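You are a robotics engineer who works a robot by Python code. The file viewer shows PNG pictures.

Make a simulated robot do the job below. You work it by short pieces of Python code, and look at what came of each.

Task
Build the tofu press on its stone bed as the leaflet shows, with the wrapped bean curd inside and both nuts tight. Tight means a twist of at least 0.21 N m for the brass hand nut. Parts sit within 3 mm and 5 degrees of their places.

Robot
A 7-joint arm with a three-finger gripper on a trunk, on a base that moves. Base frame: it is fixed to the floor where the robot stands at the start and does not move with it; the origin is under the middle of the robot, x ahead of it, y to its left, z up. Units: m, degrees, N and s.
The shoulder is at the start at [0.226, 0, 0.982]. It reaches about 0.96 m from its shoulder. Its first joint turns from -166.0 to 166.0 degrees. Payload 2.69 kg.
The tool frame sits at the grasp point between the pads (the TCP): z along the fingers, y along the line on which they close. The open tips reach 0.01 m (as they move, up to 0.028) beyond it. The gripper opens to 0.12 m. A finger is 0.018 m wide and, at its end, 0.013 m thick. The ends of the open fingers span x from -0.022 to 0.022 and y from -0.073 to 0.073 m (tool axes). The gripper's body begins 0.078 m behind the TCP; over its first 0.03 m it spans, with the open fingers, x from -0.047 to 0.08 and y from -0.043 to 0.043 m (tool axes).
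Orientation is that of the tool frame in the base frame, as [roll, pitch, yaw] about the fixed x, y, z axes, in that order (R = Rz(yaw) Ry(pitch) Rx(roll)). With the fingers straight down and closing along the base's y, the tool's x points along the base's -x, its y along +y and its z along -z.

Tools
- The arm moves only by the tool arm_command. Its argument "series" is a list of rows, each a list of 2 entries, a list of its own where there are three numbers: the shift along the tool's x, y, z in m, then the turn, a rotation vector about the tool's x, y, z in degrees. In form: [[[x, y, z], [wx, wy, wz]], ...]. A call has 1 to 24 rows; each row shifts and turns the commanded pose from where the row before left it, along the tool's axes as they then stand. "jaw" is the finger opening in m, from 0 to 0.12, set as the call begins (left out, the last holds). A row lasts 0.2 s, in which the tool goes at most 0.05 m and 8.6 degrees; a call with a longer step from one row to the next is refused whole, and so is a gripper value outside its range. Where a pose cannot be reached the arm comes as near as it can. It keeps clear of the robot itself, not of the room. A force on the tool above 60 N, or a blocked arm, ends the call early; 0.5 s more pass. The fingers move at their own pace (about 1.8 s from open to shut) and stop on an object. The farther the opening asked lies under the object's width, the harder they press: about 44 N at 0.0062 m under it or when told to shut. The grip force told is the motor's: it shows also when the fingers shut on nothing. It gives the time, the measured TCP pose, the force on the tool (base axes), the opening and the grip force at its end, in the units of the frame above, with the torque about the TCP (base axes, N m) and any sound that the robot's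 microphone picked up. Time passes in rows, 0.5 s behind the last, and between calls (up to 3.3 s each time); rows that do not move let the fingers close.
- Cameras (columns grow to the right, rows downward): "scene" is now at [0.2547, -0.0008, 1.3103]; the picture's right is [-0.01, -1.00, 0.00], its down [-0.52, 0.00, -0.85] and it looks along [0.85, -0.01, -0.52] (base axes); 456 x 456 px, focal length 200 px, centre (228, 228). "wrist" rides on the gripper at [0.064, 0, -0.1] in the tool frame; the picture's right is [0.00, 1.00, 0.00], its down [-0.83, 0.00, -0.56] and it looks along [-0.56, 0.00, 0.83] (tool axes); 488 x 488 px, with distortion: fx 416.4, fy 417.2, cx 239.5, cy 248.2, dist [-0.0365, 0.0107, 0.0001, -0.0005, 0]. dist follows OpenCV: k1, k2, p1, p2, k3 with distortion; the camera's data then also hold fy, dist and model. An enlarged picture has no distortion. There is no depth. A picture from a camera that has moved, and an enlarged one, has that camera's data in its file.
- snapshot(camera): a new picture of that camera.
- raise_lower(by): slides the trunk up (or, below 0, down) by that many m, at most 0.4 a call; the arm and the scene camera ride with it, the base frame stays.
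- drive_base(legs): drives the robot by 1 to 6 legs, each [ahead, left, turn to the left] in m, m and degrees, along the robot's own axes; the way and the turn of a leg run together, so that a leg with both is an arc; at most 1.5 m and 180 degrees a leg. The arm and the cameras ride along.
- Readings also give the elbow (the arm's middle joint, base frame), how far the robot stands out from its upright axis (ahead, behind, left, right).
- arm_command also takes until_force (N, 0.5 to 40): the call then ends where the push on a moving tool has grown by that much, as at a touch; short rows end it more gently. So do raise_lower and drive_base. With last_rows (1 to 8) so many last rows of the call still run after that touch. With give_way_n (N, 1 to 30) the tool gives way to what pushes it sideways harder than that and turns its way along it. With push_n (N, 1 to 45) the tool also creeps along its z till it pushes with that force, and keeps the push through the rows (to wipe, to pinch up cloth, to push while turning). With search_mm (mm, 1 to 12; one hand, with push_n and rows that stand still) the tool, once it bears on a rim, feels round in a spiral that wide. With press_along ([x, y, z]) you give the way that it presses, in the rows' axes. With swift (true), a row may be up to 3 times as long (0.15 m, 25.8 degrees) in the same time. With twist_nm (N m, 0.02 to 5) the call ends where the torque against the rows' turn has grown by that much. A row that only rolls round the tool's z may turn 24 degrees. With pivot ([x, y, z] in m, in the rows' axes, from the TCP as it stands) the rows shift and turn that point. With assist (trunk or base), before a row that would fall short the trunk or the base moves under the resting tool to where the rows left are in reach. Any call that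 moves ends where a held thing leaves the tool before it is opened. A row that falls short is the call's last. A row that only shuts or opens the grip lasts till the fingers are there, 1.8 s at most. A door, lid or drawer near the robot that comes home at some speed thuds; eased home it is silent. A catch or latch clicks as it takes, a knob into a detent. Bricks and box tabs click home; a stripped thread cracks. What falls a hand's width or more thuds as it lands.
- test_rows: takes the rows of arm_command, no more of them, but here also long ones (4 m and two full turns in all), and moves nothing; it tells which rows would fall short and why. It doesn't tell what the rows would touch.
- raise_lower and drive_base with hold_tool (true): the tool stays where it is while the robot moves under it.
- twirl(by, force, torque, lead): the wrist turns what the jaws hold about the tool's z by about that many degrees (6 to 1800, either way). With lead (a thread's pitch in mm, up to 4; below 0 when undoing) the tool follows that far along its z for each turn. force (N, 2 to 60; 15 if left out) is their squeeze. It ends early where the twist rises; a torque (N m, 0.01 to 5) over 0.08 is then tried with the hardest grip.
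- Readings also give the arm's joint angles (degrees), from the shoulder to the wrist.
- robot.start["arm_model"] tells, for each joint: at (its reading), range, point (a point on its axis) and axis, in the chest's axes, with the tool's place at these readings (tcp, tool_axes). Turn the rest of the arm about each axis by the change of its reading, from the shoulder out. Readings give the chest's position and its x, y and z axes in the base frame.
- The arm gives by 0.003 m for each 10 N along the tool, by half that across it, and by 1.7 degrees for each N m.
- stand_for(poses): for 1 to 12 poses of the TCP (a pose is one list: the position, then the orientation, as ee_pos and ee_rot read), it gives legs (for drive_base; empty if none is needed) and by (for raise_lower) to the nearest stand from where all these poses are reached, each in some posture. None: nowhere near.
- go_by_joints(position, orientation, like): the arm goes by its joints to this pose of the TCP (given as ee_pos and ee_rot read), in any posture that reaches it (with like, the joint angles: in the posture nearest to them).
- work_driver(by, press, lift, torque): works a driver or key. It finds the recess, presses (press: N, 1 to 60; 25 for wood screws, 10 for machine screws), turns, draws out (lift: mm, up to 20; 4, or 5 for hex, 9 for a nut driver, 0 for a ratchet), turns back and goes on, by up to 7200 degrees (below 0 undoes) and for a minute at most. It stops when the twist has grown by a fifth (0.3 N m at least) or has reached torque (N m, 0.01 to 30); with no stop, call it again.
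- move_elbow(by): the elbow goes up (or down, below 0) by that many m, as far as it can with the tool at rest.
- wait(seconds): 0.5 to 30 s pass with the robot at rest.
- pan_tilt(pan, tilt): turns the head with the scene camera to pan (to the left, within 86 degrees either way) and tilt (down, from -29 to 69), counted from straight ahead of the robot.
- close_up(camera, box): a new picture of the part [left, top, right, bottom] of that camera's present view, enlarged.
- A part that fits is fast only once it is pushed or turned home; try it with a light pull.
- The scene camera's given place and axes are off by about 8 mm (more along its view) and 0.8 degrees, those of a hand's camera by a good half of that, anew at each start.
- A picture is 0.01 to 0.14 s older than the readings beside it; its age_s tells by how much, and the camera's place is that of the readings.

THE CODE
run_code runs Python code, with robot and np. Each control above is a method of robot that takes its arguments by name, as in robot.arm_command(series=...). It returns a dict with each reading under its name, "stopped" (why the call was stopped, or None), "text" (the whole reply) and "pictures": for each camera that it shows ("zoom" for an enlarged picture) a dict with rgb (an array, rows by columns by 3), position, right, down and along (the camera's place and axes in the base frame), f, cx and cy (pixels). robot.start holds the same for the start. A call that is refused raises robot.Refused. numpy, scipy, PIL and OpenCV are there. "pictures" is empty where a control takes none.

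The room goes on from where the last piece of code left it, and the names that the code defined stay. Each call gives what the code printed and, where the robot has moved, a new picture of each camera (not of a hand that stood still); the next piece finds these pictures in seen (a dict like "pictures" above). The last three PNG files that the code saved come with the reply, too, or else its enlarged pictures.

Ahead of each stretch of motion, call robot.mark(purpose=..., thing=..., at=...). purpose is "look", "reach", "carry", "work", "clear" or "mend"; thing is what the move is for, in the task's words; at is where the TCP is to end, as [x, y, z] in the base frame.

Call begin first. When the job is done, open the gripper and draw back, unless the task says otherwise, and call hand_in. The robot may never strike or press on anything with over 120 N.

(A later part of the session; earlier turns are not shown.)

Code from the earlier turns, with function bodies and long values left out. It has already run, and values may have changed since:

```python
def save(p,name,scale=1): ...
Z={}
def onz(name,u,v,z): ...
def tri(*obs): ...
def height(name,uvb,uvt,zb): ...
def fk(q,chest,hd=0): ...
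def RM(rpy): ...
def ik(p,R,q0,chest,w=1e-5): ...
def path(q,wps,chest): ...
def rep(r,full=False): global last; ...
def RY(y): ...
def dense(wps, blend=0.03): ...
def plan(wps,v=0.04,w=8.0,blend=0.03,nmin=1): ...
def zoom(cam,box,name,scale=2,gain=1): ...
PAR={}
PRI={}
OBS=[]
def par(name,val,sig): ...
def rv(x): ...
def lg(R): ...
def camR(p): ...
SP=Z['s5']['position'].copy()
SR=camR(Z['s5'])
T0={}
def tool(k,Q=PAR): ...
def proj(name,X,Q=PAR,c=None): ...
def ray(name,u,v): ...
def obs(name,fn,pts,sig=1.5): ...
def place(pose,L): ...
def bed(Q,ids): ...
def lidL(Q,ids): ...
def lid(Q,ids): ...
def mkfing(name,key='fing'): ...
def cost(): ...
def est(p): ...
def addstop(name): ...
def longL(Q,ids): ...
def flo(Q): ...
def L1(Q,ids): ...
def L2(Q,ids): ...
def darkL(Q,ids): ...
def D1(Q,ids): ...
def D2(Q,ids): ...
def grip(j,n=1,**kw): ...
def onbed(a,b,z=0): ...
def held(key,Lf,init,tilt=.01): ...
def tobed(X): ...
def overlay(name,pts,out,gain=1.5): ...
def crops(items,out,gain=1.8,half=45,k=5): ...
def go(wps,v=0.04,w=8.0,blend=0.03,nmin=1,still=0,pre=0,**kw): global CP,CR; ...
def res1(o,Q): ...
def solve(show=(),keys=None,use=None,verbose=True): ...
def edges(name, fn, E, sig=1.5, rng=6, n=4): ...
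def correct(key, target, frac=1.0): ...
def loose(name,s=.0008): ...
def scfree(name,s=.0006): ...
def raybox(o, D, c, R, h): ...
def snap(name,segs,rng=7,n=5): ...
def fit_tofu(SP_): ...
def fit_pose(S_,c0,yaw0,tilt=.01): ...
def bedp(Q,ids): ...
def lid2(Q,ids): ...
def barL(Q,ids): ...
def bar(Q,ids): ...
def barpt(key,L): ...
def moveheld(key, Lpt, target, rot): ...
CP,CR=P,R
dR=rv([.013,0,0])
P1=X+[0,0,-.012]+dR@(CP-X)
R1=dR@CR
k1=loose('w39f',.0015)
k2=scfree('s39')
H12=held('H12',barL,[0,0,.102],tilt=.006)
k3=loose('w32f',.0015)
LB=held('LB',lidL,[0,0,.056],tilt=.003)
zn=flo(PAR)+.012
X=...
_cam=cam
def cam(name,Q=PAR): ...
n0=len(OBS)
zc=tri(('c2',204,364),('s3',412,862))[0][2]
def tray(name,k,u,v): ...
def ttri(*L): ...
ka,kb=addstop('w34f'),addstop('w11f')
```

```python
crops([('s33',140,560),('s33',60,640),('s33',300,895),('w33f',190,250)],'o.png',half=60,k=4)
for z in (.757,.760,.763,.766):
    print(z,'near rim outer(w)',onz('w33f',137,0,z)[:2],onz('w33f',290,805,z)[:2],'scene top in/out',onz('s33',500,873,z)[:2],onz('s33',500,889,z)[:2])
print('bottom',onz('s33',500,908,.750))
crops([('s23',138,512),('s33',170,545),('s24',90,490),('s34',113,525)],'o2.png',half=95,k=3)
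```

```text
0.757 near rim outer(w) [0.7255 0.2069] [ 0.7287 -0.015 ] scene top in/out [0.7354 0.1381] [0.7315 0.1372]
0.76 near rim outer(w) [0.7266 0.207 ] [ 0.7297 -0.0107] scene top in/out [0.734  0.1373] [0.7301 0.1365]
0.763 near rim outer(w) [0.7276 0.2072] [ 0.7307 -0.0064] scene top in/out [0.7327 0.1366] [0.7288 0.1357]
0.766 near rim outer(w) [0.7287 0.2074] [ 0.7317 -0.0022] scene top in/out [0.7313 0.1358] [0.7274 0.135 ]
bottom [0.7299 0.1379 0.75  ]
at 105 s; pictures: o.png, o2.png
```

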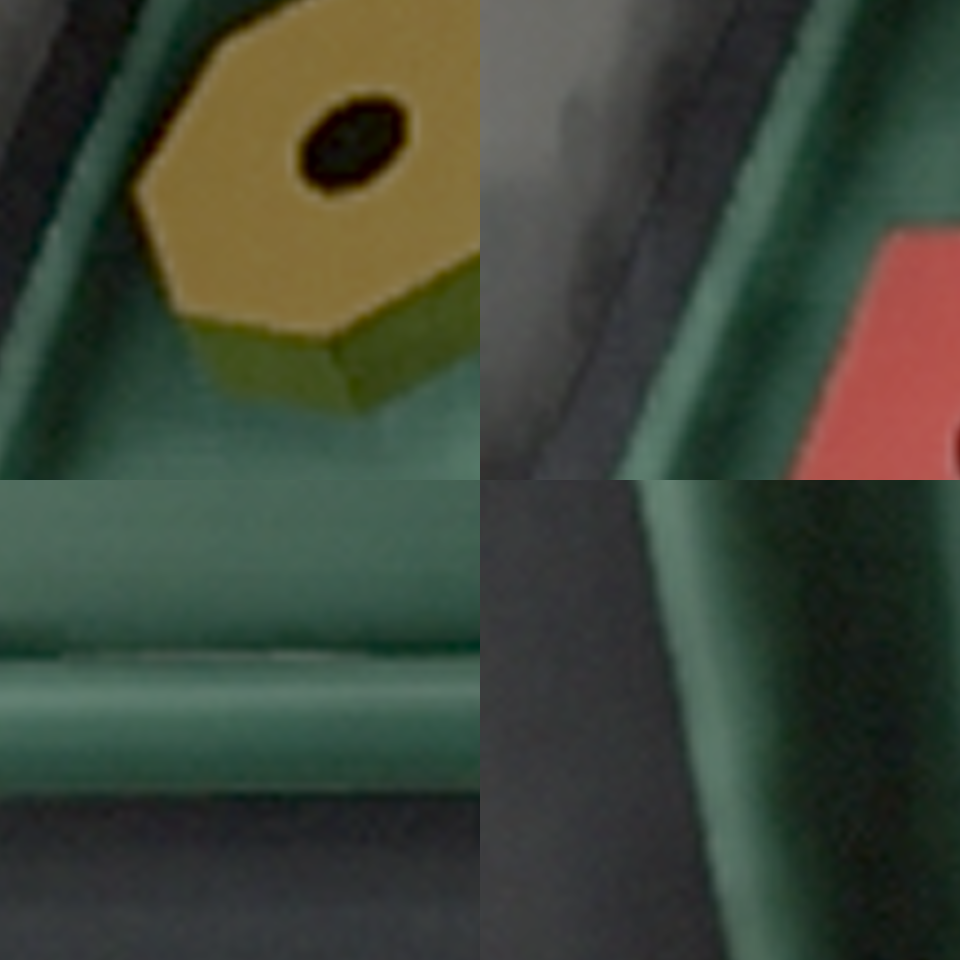

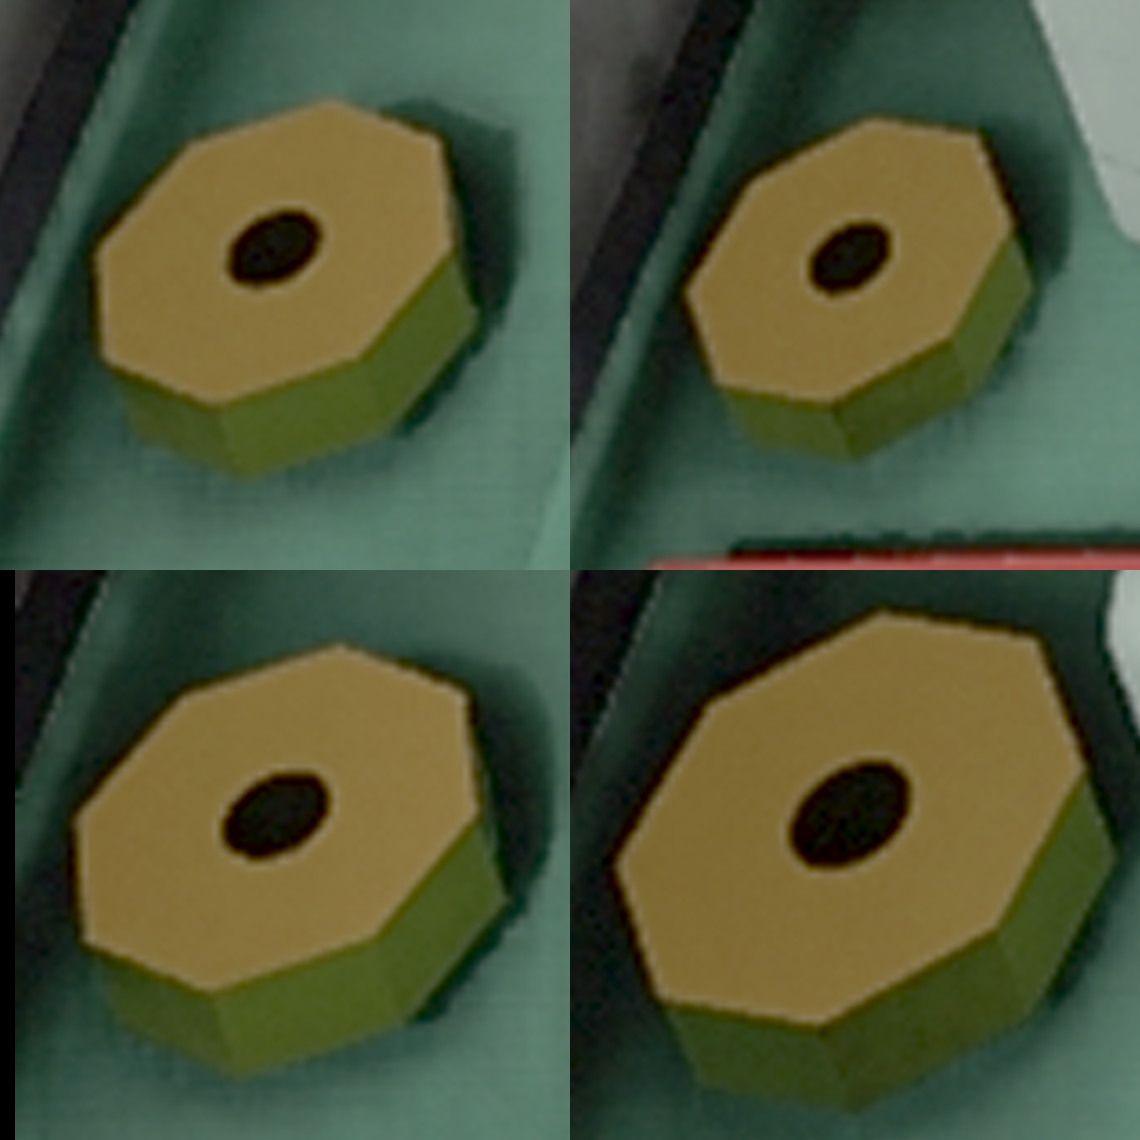

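```python
for uv in ((113,500),(80,587),(122,500),(80,612),(83,580),(34,700),(92,580),(44,700)): print(uv,onz('s33',*uv,.7645))
for uv in ((43+125/3,417),(43,417+310/3)): print(uv,onz('s23',*uv,.7645))
zn=.7662
NUT={}
for key,nm,o,vs,c in (('n1','s34',(18-190,430-190),[(882,610),(1040,636),(1089,768),(997,931),(820,1027),(660,1000),(613,866),(706,707)],(850,814)),('n2','s24',(-5,395-190),[(340,641),(466,690),(480,817),(372,940),(212,993),(82,941),(73,820),(182,694)],(277,815))):
    X=np.array([onz(nm,*(np.array(v)/3+o),zn) for v in vs]);C=X.mean(0);d=X-C
    a=np.arctan2(d[:,1],d[:,0]);NUT[key]=(C,np.degrees(np.angle(np.exp(8j*a).mean())/8));print(NUT[key],np.linalg.norm(d,axis=1))
print(height('s34',(852/3-172,1115/3+240),(820/3-172,1027/3+240),flo(PAR)))
print('hole d',np.linalg.norm(onz('s34',791/3-172,814/3+240,zn)-onz('s34',909/3-172,814/3+240,zn)))
def RL(yaw,lean): return RY(yaw)@rv([0,np.radians(lean),0])
import itertools
def boxp(x,y,z): return np.array(list(itertools.product(x,y,z)))
for yaw in (258.8,270,281,292.5):
  for lean in (-7,-9):
    R=RL(yaw,lean);tip=np.array([.8277,.2623,.7595]);P=tip-R@[0,0,.0277]
    W=lambda B:(B@R.T+P)
    g=.021
    print(yaw,lean,'z axis',R[:,2],'box',W(boxp([-.047],[-.018,.018],[-.088]))[:,1].max().round(4),'body',W(boxp([-.026],[-.043,.043],[-.08]))[:,1].max().round(4),'fing y',W(boxp([-.022],[g,g+.013],[.0277]))[:,1].round(4),'z',W(boxp([-.022,.022],[g],[.0277]))[:,2].round(4),'single',W(boxp([-.009],[-g-.013],[.0277]))[:,1].round(4))
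```

```text
(113, 500) [0.8416 0.2863 0.7645]
(80, 587) [0.8126 0.285  0.7645]
(122, 500) [0.8416 0.2834 0.7645]
(80, 612) [0.8047 0.2817 0.7645]
(83, 580) [0.8149 0.285  0.7645]
(34, 700) [0.7784 0.2843 0.7645]
(92, 580) [0.8148 0.2821 0.7645]
(44, 700) [0.7783 0.2814 0.7645]
(84.66666666666666, 417) [0.9275 0.2876 0.7645]
(43, 520.3333333333334) [0.8935 0.2868 0.7645]
(array([0.8281, 0.2626, 0.7662]), np.float64(12.97651191310023)) [0.0167 0.0166 0.0166 0.0165 0.0164 0.0163 0.0166 0.0165]
(array([0.8984, 0.2629, 0.7662]), np.float64(0.3644637295063459)) [0.0167 0.0166 0.0167 0.0165 0.0164 0.0164 0.0165 0.0166]
(array([0.8125, 0.2596, 0.7547]), array([0.8127, 0.2593, 0.7653]))
hole d 0.008729824194652009
258.8 -7 z axis [ 0.0237  0.1195 -0.9925] box 0.2977 body 0.2831 fing y [0.2878 0.2903] z [0.7622 0.7568] single [0.2645]
258.8 -9 z axis [ 0.0304  0.1535 -0.9877] box 0.2936 body 0.2793 fing y [0.2877 0.2902] z [0.7629 0.7561] single [0.2644]
270 -7 z axis [-0.      0.1219 -0.9925] box 0.2948 body 0.275 fing y [0.2841 0.2841] z [0.7622 0.7568] single [0.2712]
270 -9 z axis [-0.      0.1564 -0.9877] box 0.2906 body 0.2711 fing y [0.284 0.284] z [0.7629 0.7561] single [0.2712]
281 -7 z axis [-0.0233  0.1196 -0.9925] box 0.2977 body 0.283 fing y [0.2797 0.2772] z [0.7622 0.7568] single [0.2776]
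281 -9 z axis [-0.0298  0.1536 -0.9877] box 0.2935 body 0.2792 fing y [0.2796 0.2771] z [0.7629 0.7561] single [0.2775]
292.5 -7 z axis [-0.0466  0.1126 -0.9925] box 0.2993 body 0.2905 fing y [0.2744 0.2695] z [0.7622 0.7568] single [0.2836]
292.5 -9 z axis [-0.0599  0.1445 -0.9877] box 0.2954 body 0.2869 fing y [0.2743 0.2694] z [0.7629 0.7561] single [0.2835]
at 105 s; pictures: none, as the robot has not moved
```

```python
CP,CR=tool(addstop('w39f'))
C=NUT['n1'][0];R1=RL(283,-8.5);tip=np.array([C[0],C[1],.7597]);G=tip-R1@[0,0,.0277]
Hv=G-R1@[0,0,.03]
w1=[(CP+[0,0,.022],CR),([.831,-.19,0.942],RY(125))]
rows,poses=plan(w1+[([.825,.15,.93],RY(245)),(G-R1@[0,0,.08],R1),(G,R1)],v=.08,w=16);print(robot.test_rows(series=rows)['text'])
robot.mark(purpose='clear',thing='red press bar',at=[.831,-.19,0.942])
r=go(w1,pre=1,jaw=0.042,w=8.4,blend=.008,v=.025)
robot.mark(purpose='reach',thing='first brass hand nut',at=G.tolist())
r=go([([.825,.12,.935],RY(235)),(G-R1@[0,0,.075],RL(280,-8.5)),(Hv,R1)],w=8.4,v=.03,blend=.04)
zoom('wrist',[0,0,488,488],'w40f',2,1.5);zoom('scene',[100,260,210,370],'s40',2.2,1.5);zoom('scene',[266,265,376,375],'s40b',2.2,1.5)
```

```text
every row is in reach
t 107.7 pos [0.8323, -0.1894, 0.9421] rot [180.0, 0.0, 124.6] F [-0.9, -1.0, -0.6] T [-0.01, -0.01, -0.02] gap 0.0421 0.1 elb [0.7532, 0.1583, 1.124] q [-34.0, 111.6, 73.6, 111.8, -116.2, -96.0, -26.8]  
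rows 8 err mm [1.3 0.6 0.1] deg [-0.  -0.  -0.4] chest [0.3585, -0.0002, 0.981]
{"joints allow a turn about the tool's z of": [200.0, -150.0]}
t 112.6 pos [0.8344, 0.2537, 0.8166] rot [180.0, 8.3, -77.1] F [0.3, -0.9, -0.5] T [0.0, -0.04, -0.02] gap 0.0421 0.0 elb [0.5055, 0.3485, 1.0747] q [-88.2, 105.1, 89.0, 115.0, -97.7, -89.8, -129.3]  
rows 22 err mm [ 4.4084 -0.5715 -0.1662] deg [-0.1949 -0.0448 -0.1   ] chest [0.3586, -0.0002, 0.9808]
{"joints allow a turn about the tool's z of": [300.0, -40.0]}
at 113 s; pictures: scene, wrist, w40f.png, s40.png, s40b.png
```

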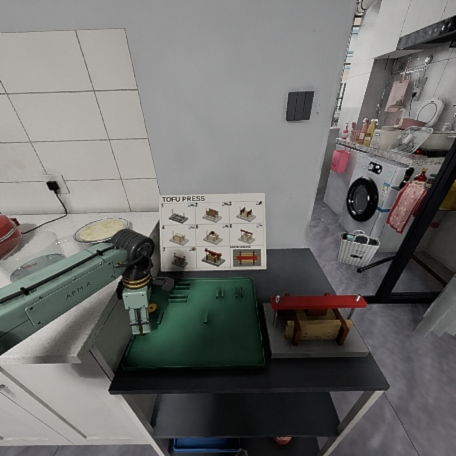

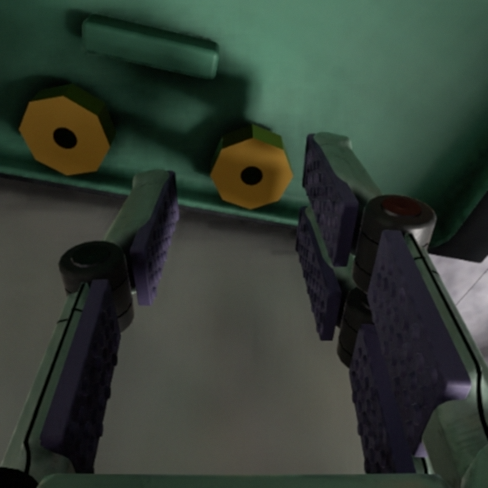

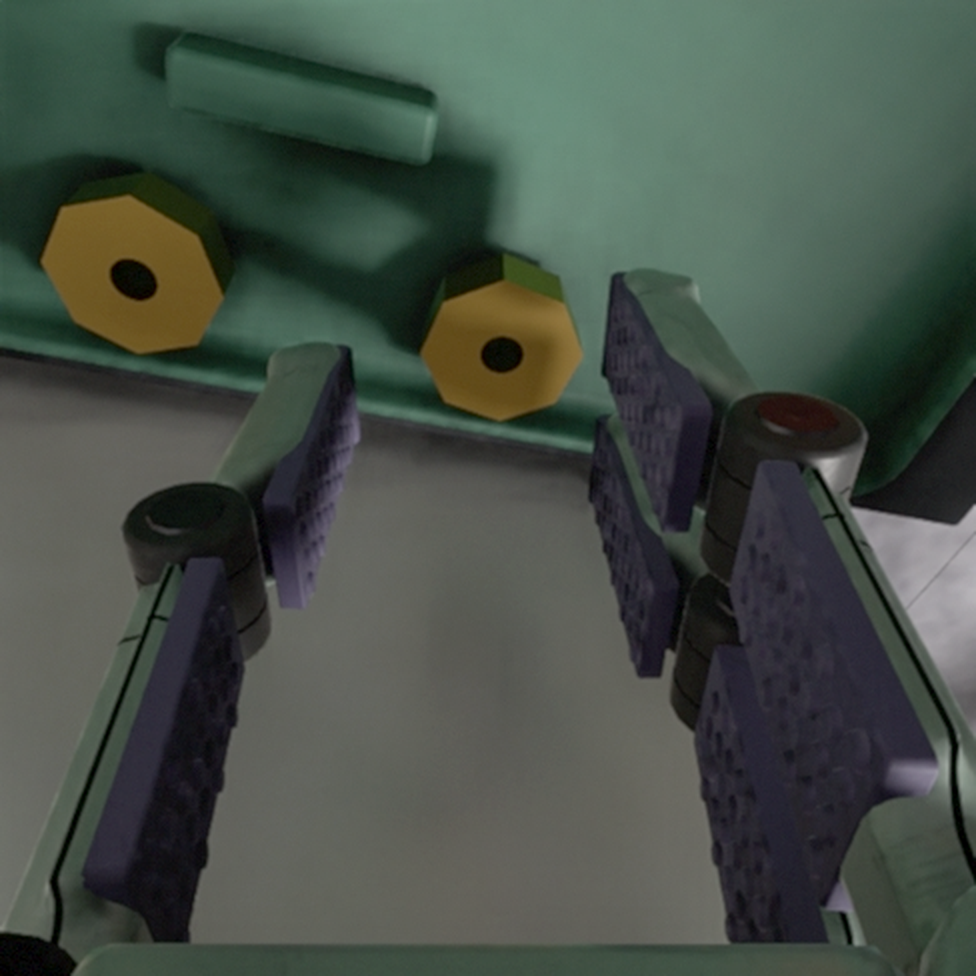

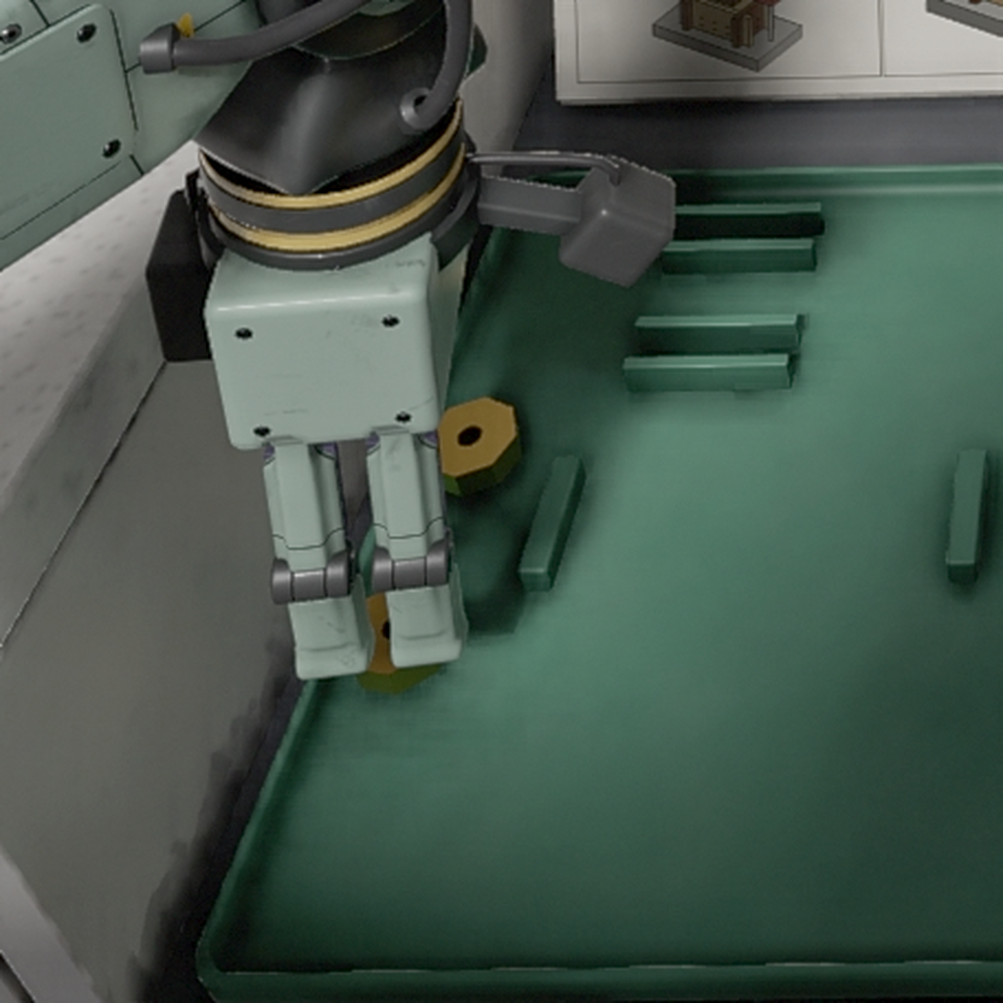

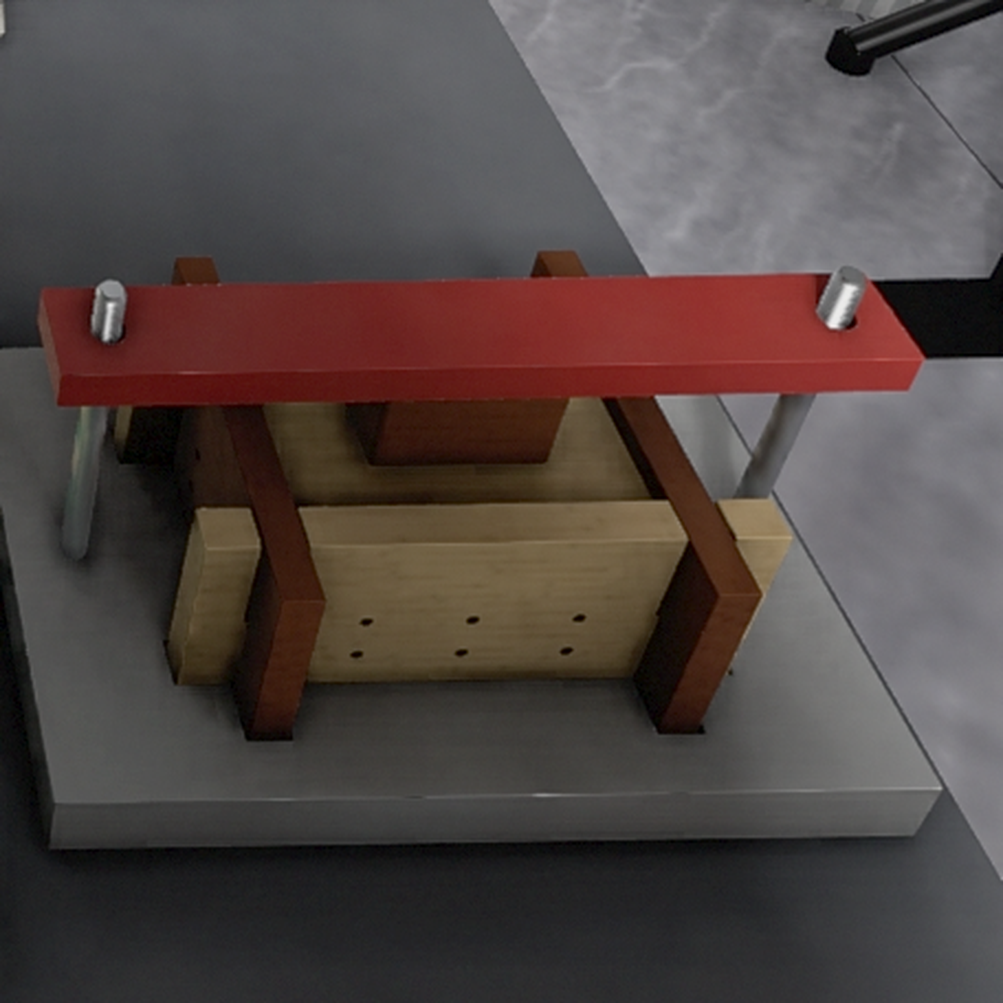

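```python
k1=loose('w40f',.002);PRI[k1][1][3:]=.002;n0=len(OBS)
par('nd',[.01655,.011],.001)
for key in ('n1','n2'): par(key,list(NUT[key][0])+[np.radians(NUT[key][1])],[.003,.003,.002,.05])
def nutL(Q,ids):
    r,t=Q['nd'];return [[0,0,0] if k=='h' else [r*np.cos(i*np.pi/4),r*np.sin(i*np.pi/4),-t*(k=='b')] for k,i in ids]
def n1(Q,ids): return place(Q['n1'],nutL(Q,ids))
def n2(Q,ids): return place(np.r_[Q['n2'][:2],Q['n1'][2],Q['n2'][3]],nutL(Q,ids))
def nutobs(name,fn,top,bot=(),hole=None,sig=1.2):
    sh=0 if hole is None else np.array(hole)-proj(name,fn(PAR,[('h',0)]))[0]
    pts=[]
    for k,L in (('t',top),('b',bot)):
        pr=proj(name,fn(PAR,[(k,i) for i in range(8)]))+sh
        pts+=[((k,int(np.argmin(np.linalg.norm(pr-uv,axis=1)))),uv) for uv in L]
    if hole is not None: pts.append((('h',0),hole))
    obs(name,fn,pts,sig)
nutobs('w40f',n1,[(502,280),(562,302),(584,356),(559,404),(501,421),(443,402),(419,353),(441,301)],[(503,252),(559,276)],(502,355))
nutobs('w40f',n2,[(131,194),(197,234),(226,295),(199,345),(137,354),(73,322),(39,262),(61,207)],[(146,171),(210,211)],(134,280))
nutobs('s34',n1,[np.array(v)/3+(-172,240) for v in [(882,610),(1040,636),(1089,768),(997,931),(820,1027),(660,1000),(613,866),(706,707)]],[(852/3-172,1115/3+240)])
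nutobs('s24',n2,[np.array(v)/3+(-5,205) for v in [(340,641),(466,690),(480,817),(372,940),(212,993),(82,941),(73,820),(182,694)]],[(240/3-5,1081/3+205)])
solve(['n1','n2','nd'],keys=[k1,'n1','n2','nd'],use=OBS[n0:]);P,R=tool(k1);print(P-CP,np.degrees(lg(R@CR.T)),flo(PAR))
for z in (.760,.7645):print([onz('w40f',*uv,z) for uv in ((5,348),(260,394),(380,415),(585,452))])
print([onz('w40f',*uv,.75) for uv in ((5,355),(260,402),(870,506),(955,523))])
```

```text
w40f/n1 1.0(2.9@3); w40f/n2 1.0(2.3@2); s34/n1 0.5(1.1@8); s24/n2 0.6(1.7@2)
n1 [0.8272 0.2619 0.7676 0.2305] 
   +- [0.0008 0.0006 0.0013 0.004 ]
n2 [0.8973 0.2623 0.7662 0.0125] 
   +- [0.001  0.0006 0.002  0.004 ]
nd [0.0164 0.0105] 
   +- [0.0001 0.0002]
[ 0.0039  0.0001 -0.0014] [-0.1121 -0.0263 -0.0221] 0.7547055583319484
[array([0.9263, 0.2892, 0.76  ]), array([0.8742, 0.2885, 0.76  ]), array([0.848, 0.288, 0.76 ]), array([0.8003, 0.2874, 0.76  ])]
[array([0.9241, 0.2857, 0.7645]), array([0.8735, 0.2851, 0.7645]), array([0.8481, 0.2846, 0.7645]), array([0.8019, 0.284 , 0.7645])]
[array([0.9316, 0.2988, 0.75  ]), array([0.8755, 0.2985, 0.75  ]), array([0.7182, 0.2948, 0.75  ]), array([0.6927, 0.2951, 0.75  ])]
at 113 s; pictures: none, as the robot has not moved
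```

```python
CP,CR=P,R
R1=RL(270+np.degrees(PAR['n1'][3]),-8.0);tip=PAR['n1'][:3]-[0,0,.0063];G=tip-R1@[0,0,.0277]
r=go([(G-R1@[0,0,.016],R1),(G,R1)],v=.005,blend=.004,until_force=4)
zoom('wrist',[110,100,370,360],'w41',2,1.5);zoom('scene',[105,285,181,361],'s41',2.2,1.5)
```

```text
t 114.6 pos [0.8267, 0.2576, 0.7915] rot [180.0, 8.4, -77.1] F [0.6, 0.7, -0.3] T [-0.02, 0.01, 0.0] gap 0.0421 0.1 elb [0.4992, 0.3517, 1.0626] q [-89.2, 103.1, 91.4, 116.4, -94.7, -88.3, -129.6]  
rows 8 err mm [-1.3573 -0.5947  2.8033] deg [ 0.3897  0.0903 -0.3047] chest [0.3586, -0.0002, 0.9807]
{"joints allow a turn about the tool's z of": [300.0, -40.0]}
at 115 s; pictures: scene, wrist, w41.png, s41.png
```

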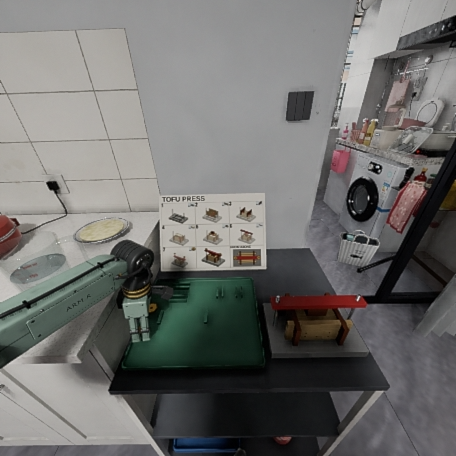

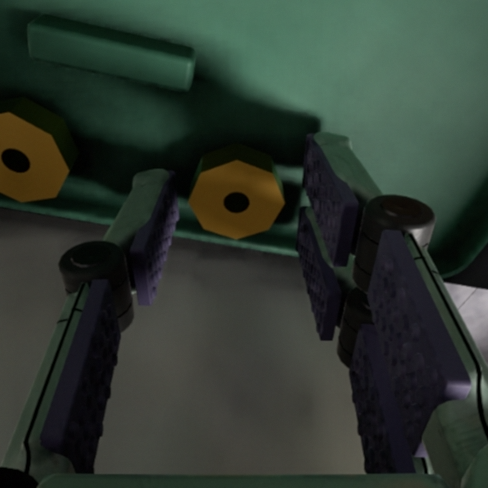

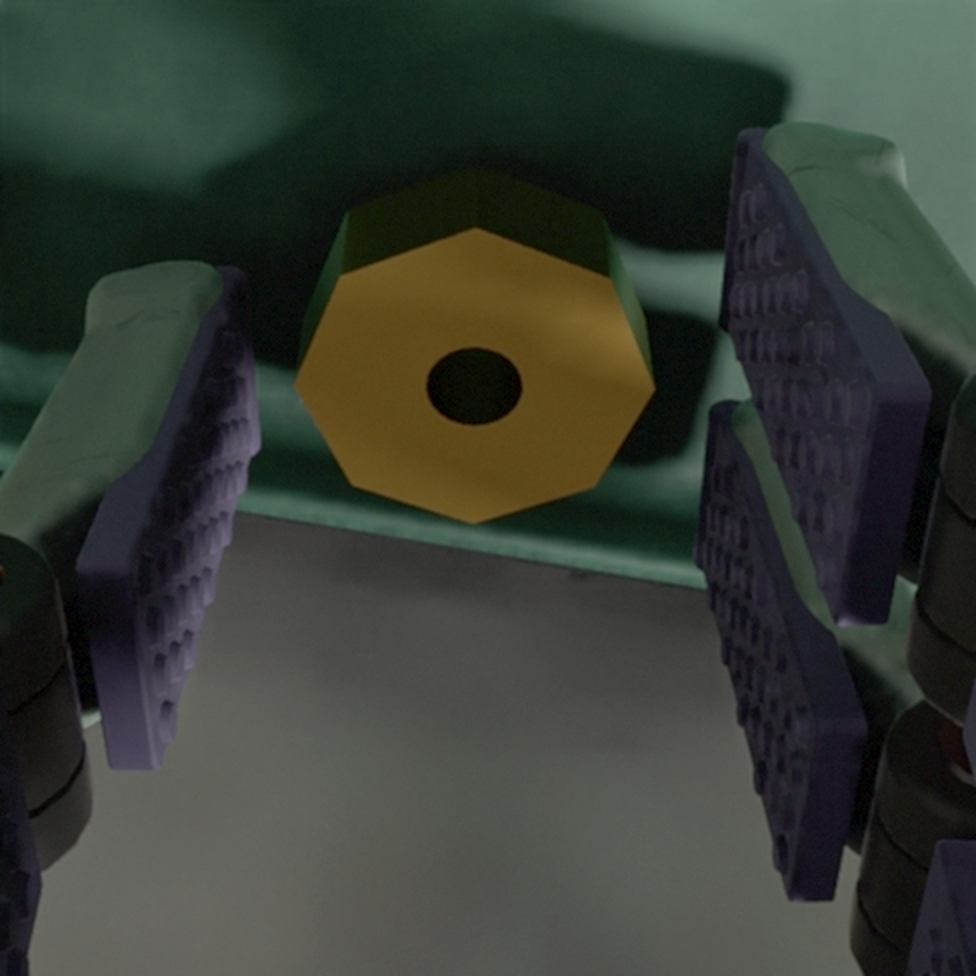

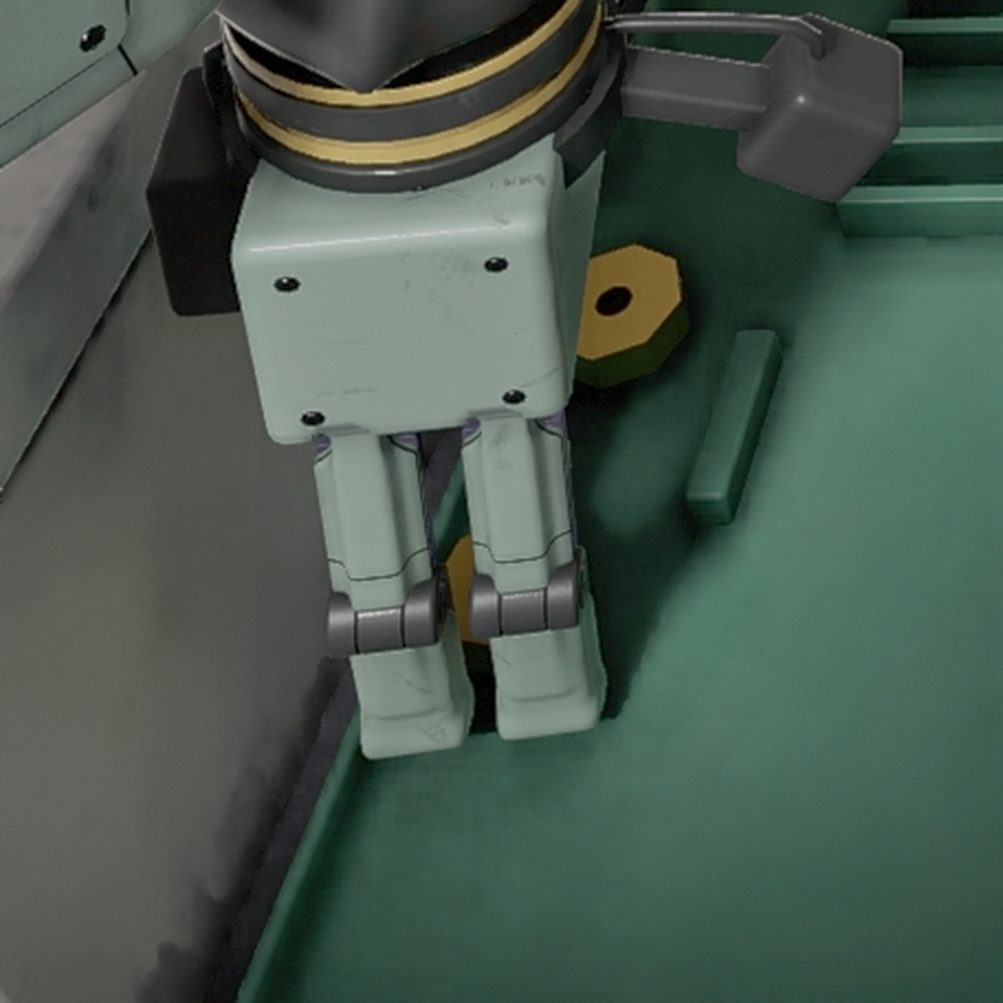

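```python
k2=loose('w41',.0012);PRI[k2][1][3:]=.002
nutobs('w41',n1,[(477,227),(609,277),(657,388),(598,485),(473,524),(350,483),(293,384),(342,274)],[(476,165),(603,212),(348,211)],(474.5,386))
solve(['n1','n2','nd'],keys=[k1,k2,'n1','n2','nd'],use=OBS[n0:]);P,R=tool(k2);print(P-CP,np.degrees(lg(R@CR.T)))
print('nut top in tool',R.T@(PAR['n1'][:3]-P))
for uv,yy in (((243,270),-.021),((262,445),-.021),((740,130),.021),((720,328),.021),((712,403),.021),((695,562),.021)):
    o,d=tray('w41',k2,*uv);print(o+d*(.0277-o[2])/d[2])
```

```text
w40f/n1 1.1(3.0@3); w40f/n2 1.0(2.3@2); s34/n1 0.5(1.1@8); s24/n2 0.6(1.7@2); w41/n1 1.0(2.3@3)
n1 [0.8274 0.2621 0.7672 0.2284] 
   +- [0.0005 0.0004 0.0009 0.0025]
n2 [0.8976 0.2624 0.7662 0.0123] 
   +- [0.0007 0.0004 0.002  0.004 ]
nd [0.0164 0.0106] 
   +- [0.0001 0.0001]
[-0.0005 -0.0002  0.0022] [ 0.2772  0.0498 -0.1187]
nut top in tool [-0.0006 -0.0008  0.024 ]
[ 0.0089 -0.0215  0.0277]
[-0.0091 -0.0211  0.0277]
[0.022  0.0215 0.0277]
[0.0036 0.0215 0.0277]
[-0.0041  0.0215  0.0277]
[-0.0222  0.0215  0.0277]
at 115 s; pictures: none, as the robot has not moved
```

```python
CP,CR=P,R
r=go([(CP+[0,0,-.0027]+R@[0,-.0008,0],CR)],v=.002,jaw=0.0,still=4)
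zoom('wrist',[110,100,370,360],'w42',2,1.5)
```

```text
t 116.8 pos [0.8278, 0.2577, 0.7918] rot [180.0, 8.4, -77.1] F [-0.4, -0.2, 7.4] T [0.01, -0.01, 0.02] gap 0.0305 44.0 elb [0.4974, 0.3537, 1.0575] q [-89.0, 103.0, 91.5, 116.3, -94.5, -88.3, -129.6]  
rows 7 err mm [-0.5103 -0.4687  3.6093] deg [ 0.1124  0.0408 -0.186 ] chest [0.3582, -0.0004, 0.9808]
{'mean force': [-0.37, 0.03, 7.53], "joints allow a turn about the tool's z of": [300.0, -40.0]}
at 117 s; pictures: scene, wrist, w42.png
```

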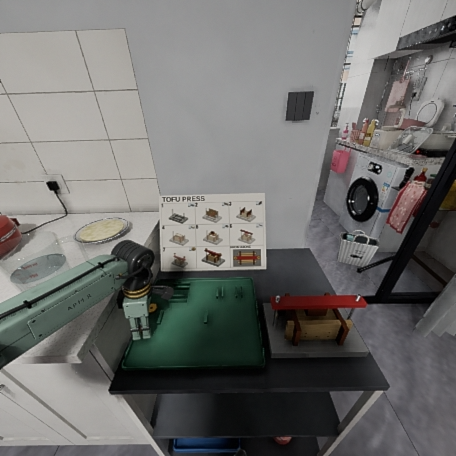

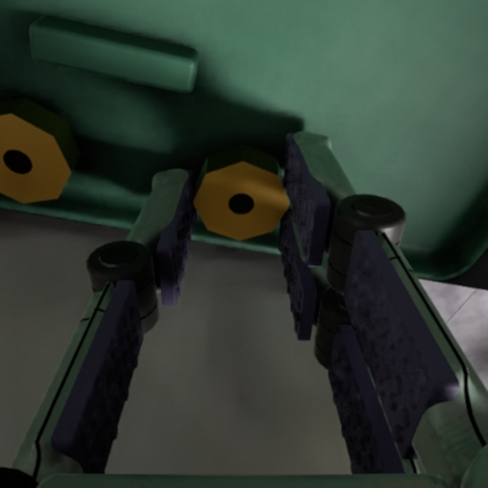

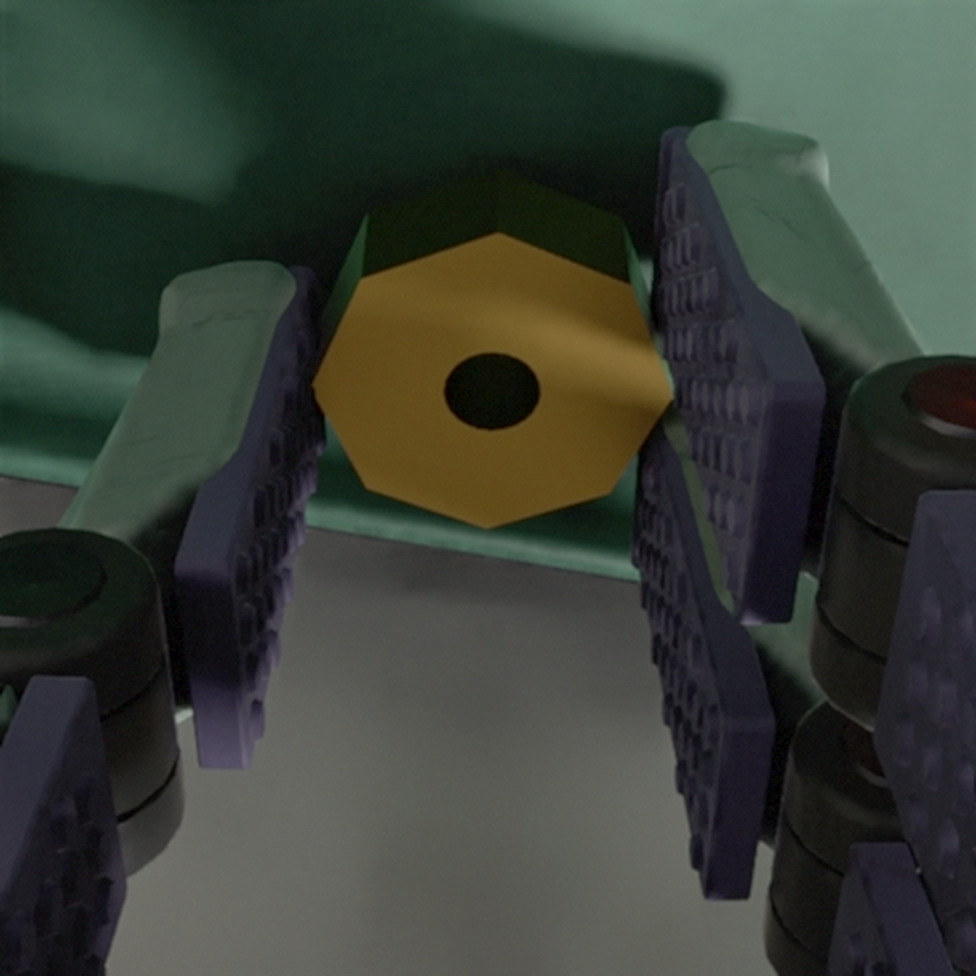

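```python
r=grip(0.035,1);r=grip(0.0,2)
zoom('wrist',[110,100,370,360],'w43',2,1.5)
```

```text
t 117.7 pos [0.8278, 0.2577, 0.7918] rot [-180.0, 8.4, -77.2] F [-0.8, -0.3, -0.3] T [0.01, 0.01, 0.01] gap 0.0343 0.1 elb [0.4982, 0.3517, 1.0618] q [-89.1, 102.9, 91.4, 116.3, -94.5, -88.3, -129.6]  
t 118.7 pos [0.8278, 0.2577, 0.7918] rot [-180.0, 8.4, -77.2] F [0.7, 0.1, -0.1] T [0.03, 0.02, 0.03] gap 0.0308 44.0 elb [0.4982, 0.3517, 1.0618] q [-89.1, 102.9, 91.4, 116.3, -94.5, -88.4, -129.6]
at 119 s; pictures: scene, wrist, w43.png
```

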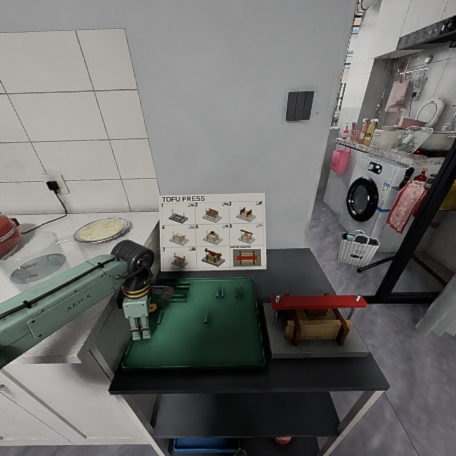

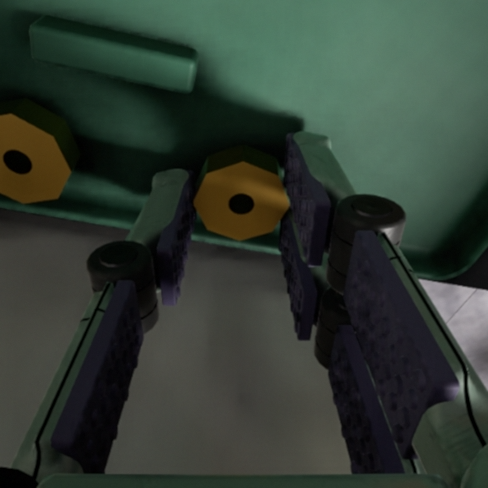

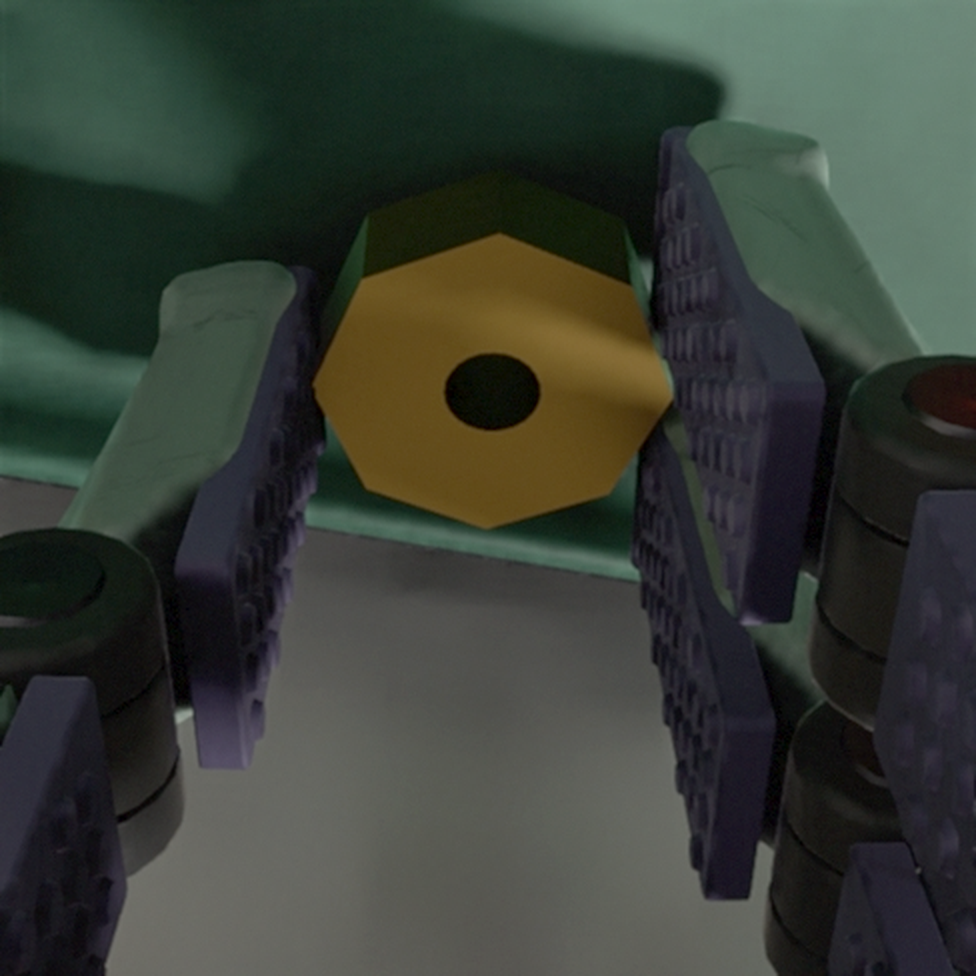

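```python
k3=loose('w43',.0005);T0[k3]=(P+[.0004,0,-.0004],R)
def inhand(key,name,init,R0,tilt=.01):
    par(key,list(init)+[0,0,0],[.005]*3+[tilt,tilt,.2]);k=addstop(name);NR[key]=R0
    def fn(Q,ids):
        P,R=tool(k,Q);return (np.array(nutL(Q,ids))@(R0@rv(Q[key][3:])).T+Q[key][:3])@R.T+P
    fn.__name__=key;return fn
NR={}
N1=inhand('N1','w43',[-.001,.0008,.0238],R.T@rv([0,0,PAR['n1'][3]]),tilt=.003)
nutobs('w43',N1,[(500,233),(630,286),(675,399),(611,495),(486,528),(365,484),(312,384),(363,276)],[(500,171),(625,220),(370,213)],(492.5,392))
solve(['N1'],keys=['N1'],use=OBS[-1:])
CP,CR=tool(k3)
R1=rv([0,0,np.radians(-88)])@CR
T=onbed(0,-.102,.1192+.005+.0106)-R1@PAR['N1'][:3];print(T)
robot.mark(purpose='carry',thing='first brass hand nut',at=(T-[0,0,.007]).tolist())
r=go([(CP+[.003,-.016,.07],CR),([.832,.12,.953],rv([0,0,np.radians(-22)])@CR),([T[0],T[1],.955],R1),(T,R1)],v=.036,blend=.03)
zoom('wrist',[0,0,488,488],'w44f',2,1.5);zoom('wrist',[110,100,370,360],'w44',2,1.5);zoom('scene',[315,260,401,346],'s44',2.2,1.5)
```

```text
w43/N1 1.2(3.0@1)
N1 [-0.001   0.0008  0.0238 -0.0001  0.0032 -0.0272] 
   +- [0.0002 0.     0.0003 0.0027 0.003  0.0028]
[ 0.8292 -0.3186  0.9322]
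t 123.4 pos [0.8293, -0.3193, 0.9307] rot [-179.8, 8.3, -165.2] F [-0.3, 0.0, -0.5] T [0.01, 0.02, -0.01] gap 0.0308 44.0 elb [0.7928, 0.0327, 1.1235] q [-11.1, 112.2, 79.9, 102.9, -105.9, -96.7, -108.6]  
rows 21 err mm [ 0.0546 -0.7299 -1.4743] deg [-0.1724 -0.0654 -0.3148] chest [0.3586, -0.0002, 0.9807]
{"joints allow a turn about the tool's z of": [280.0, -60.0]}
at 123 s; pictures: scene, wrist, w44f.png, w44.png, s44.png
```

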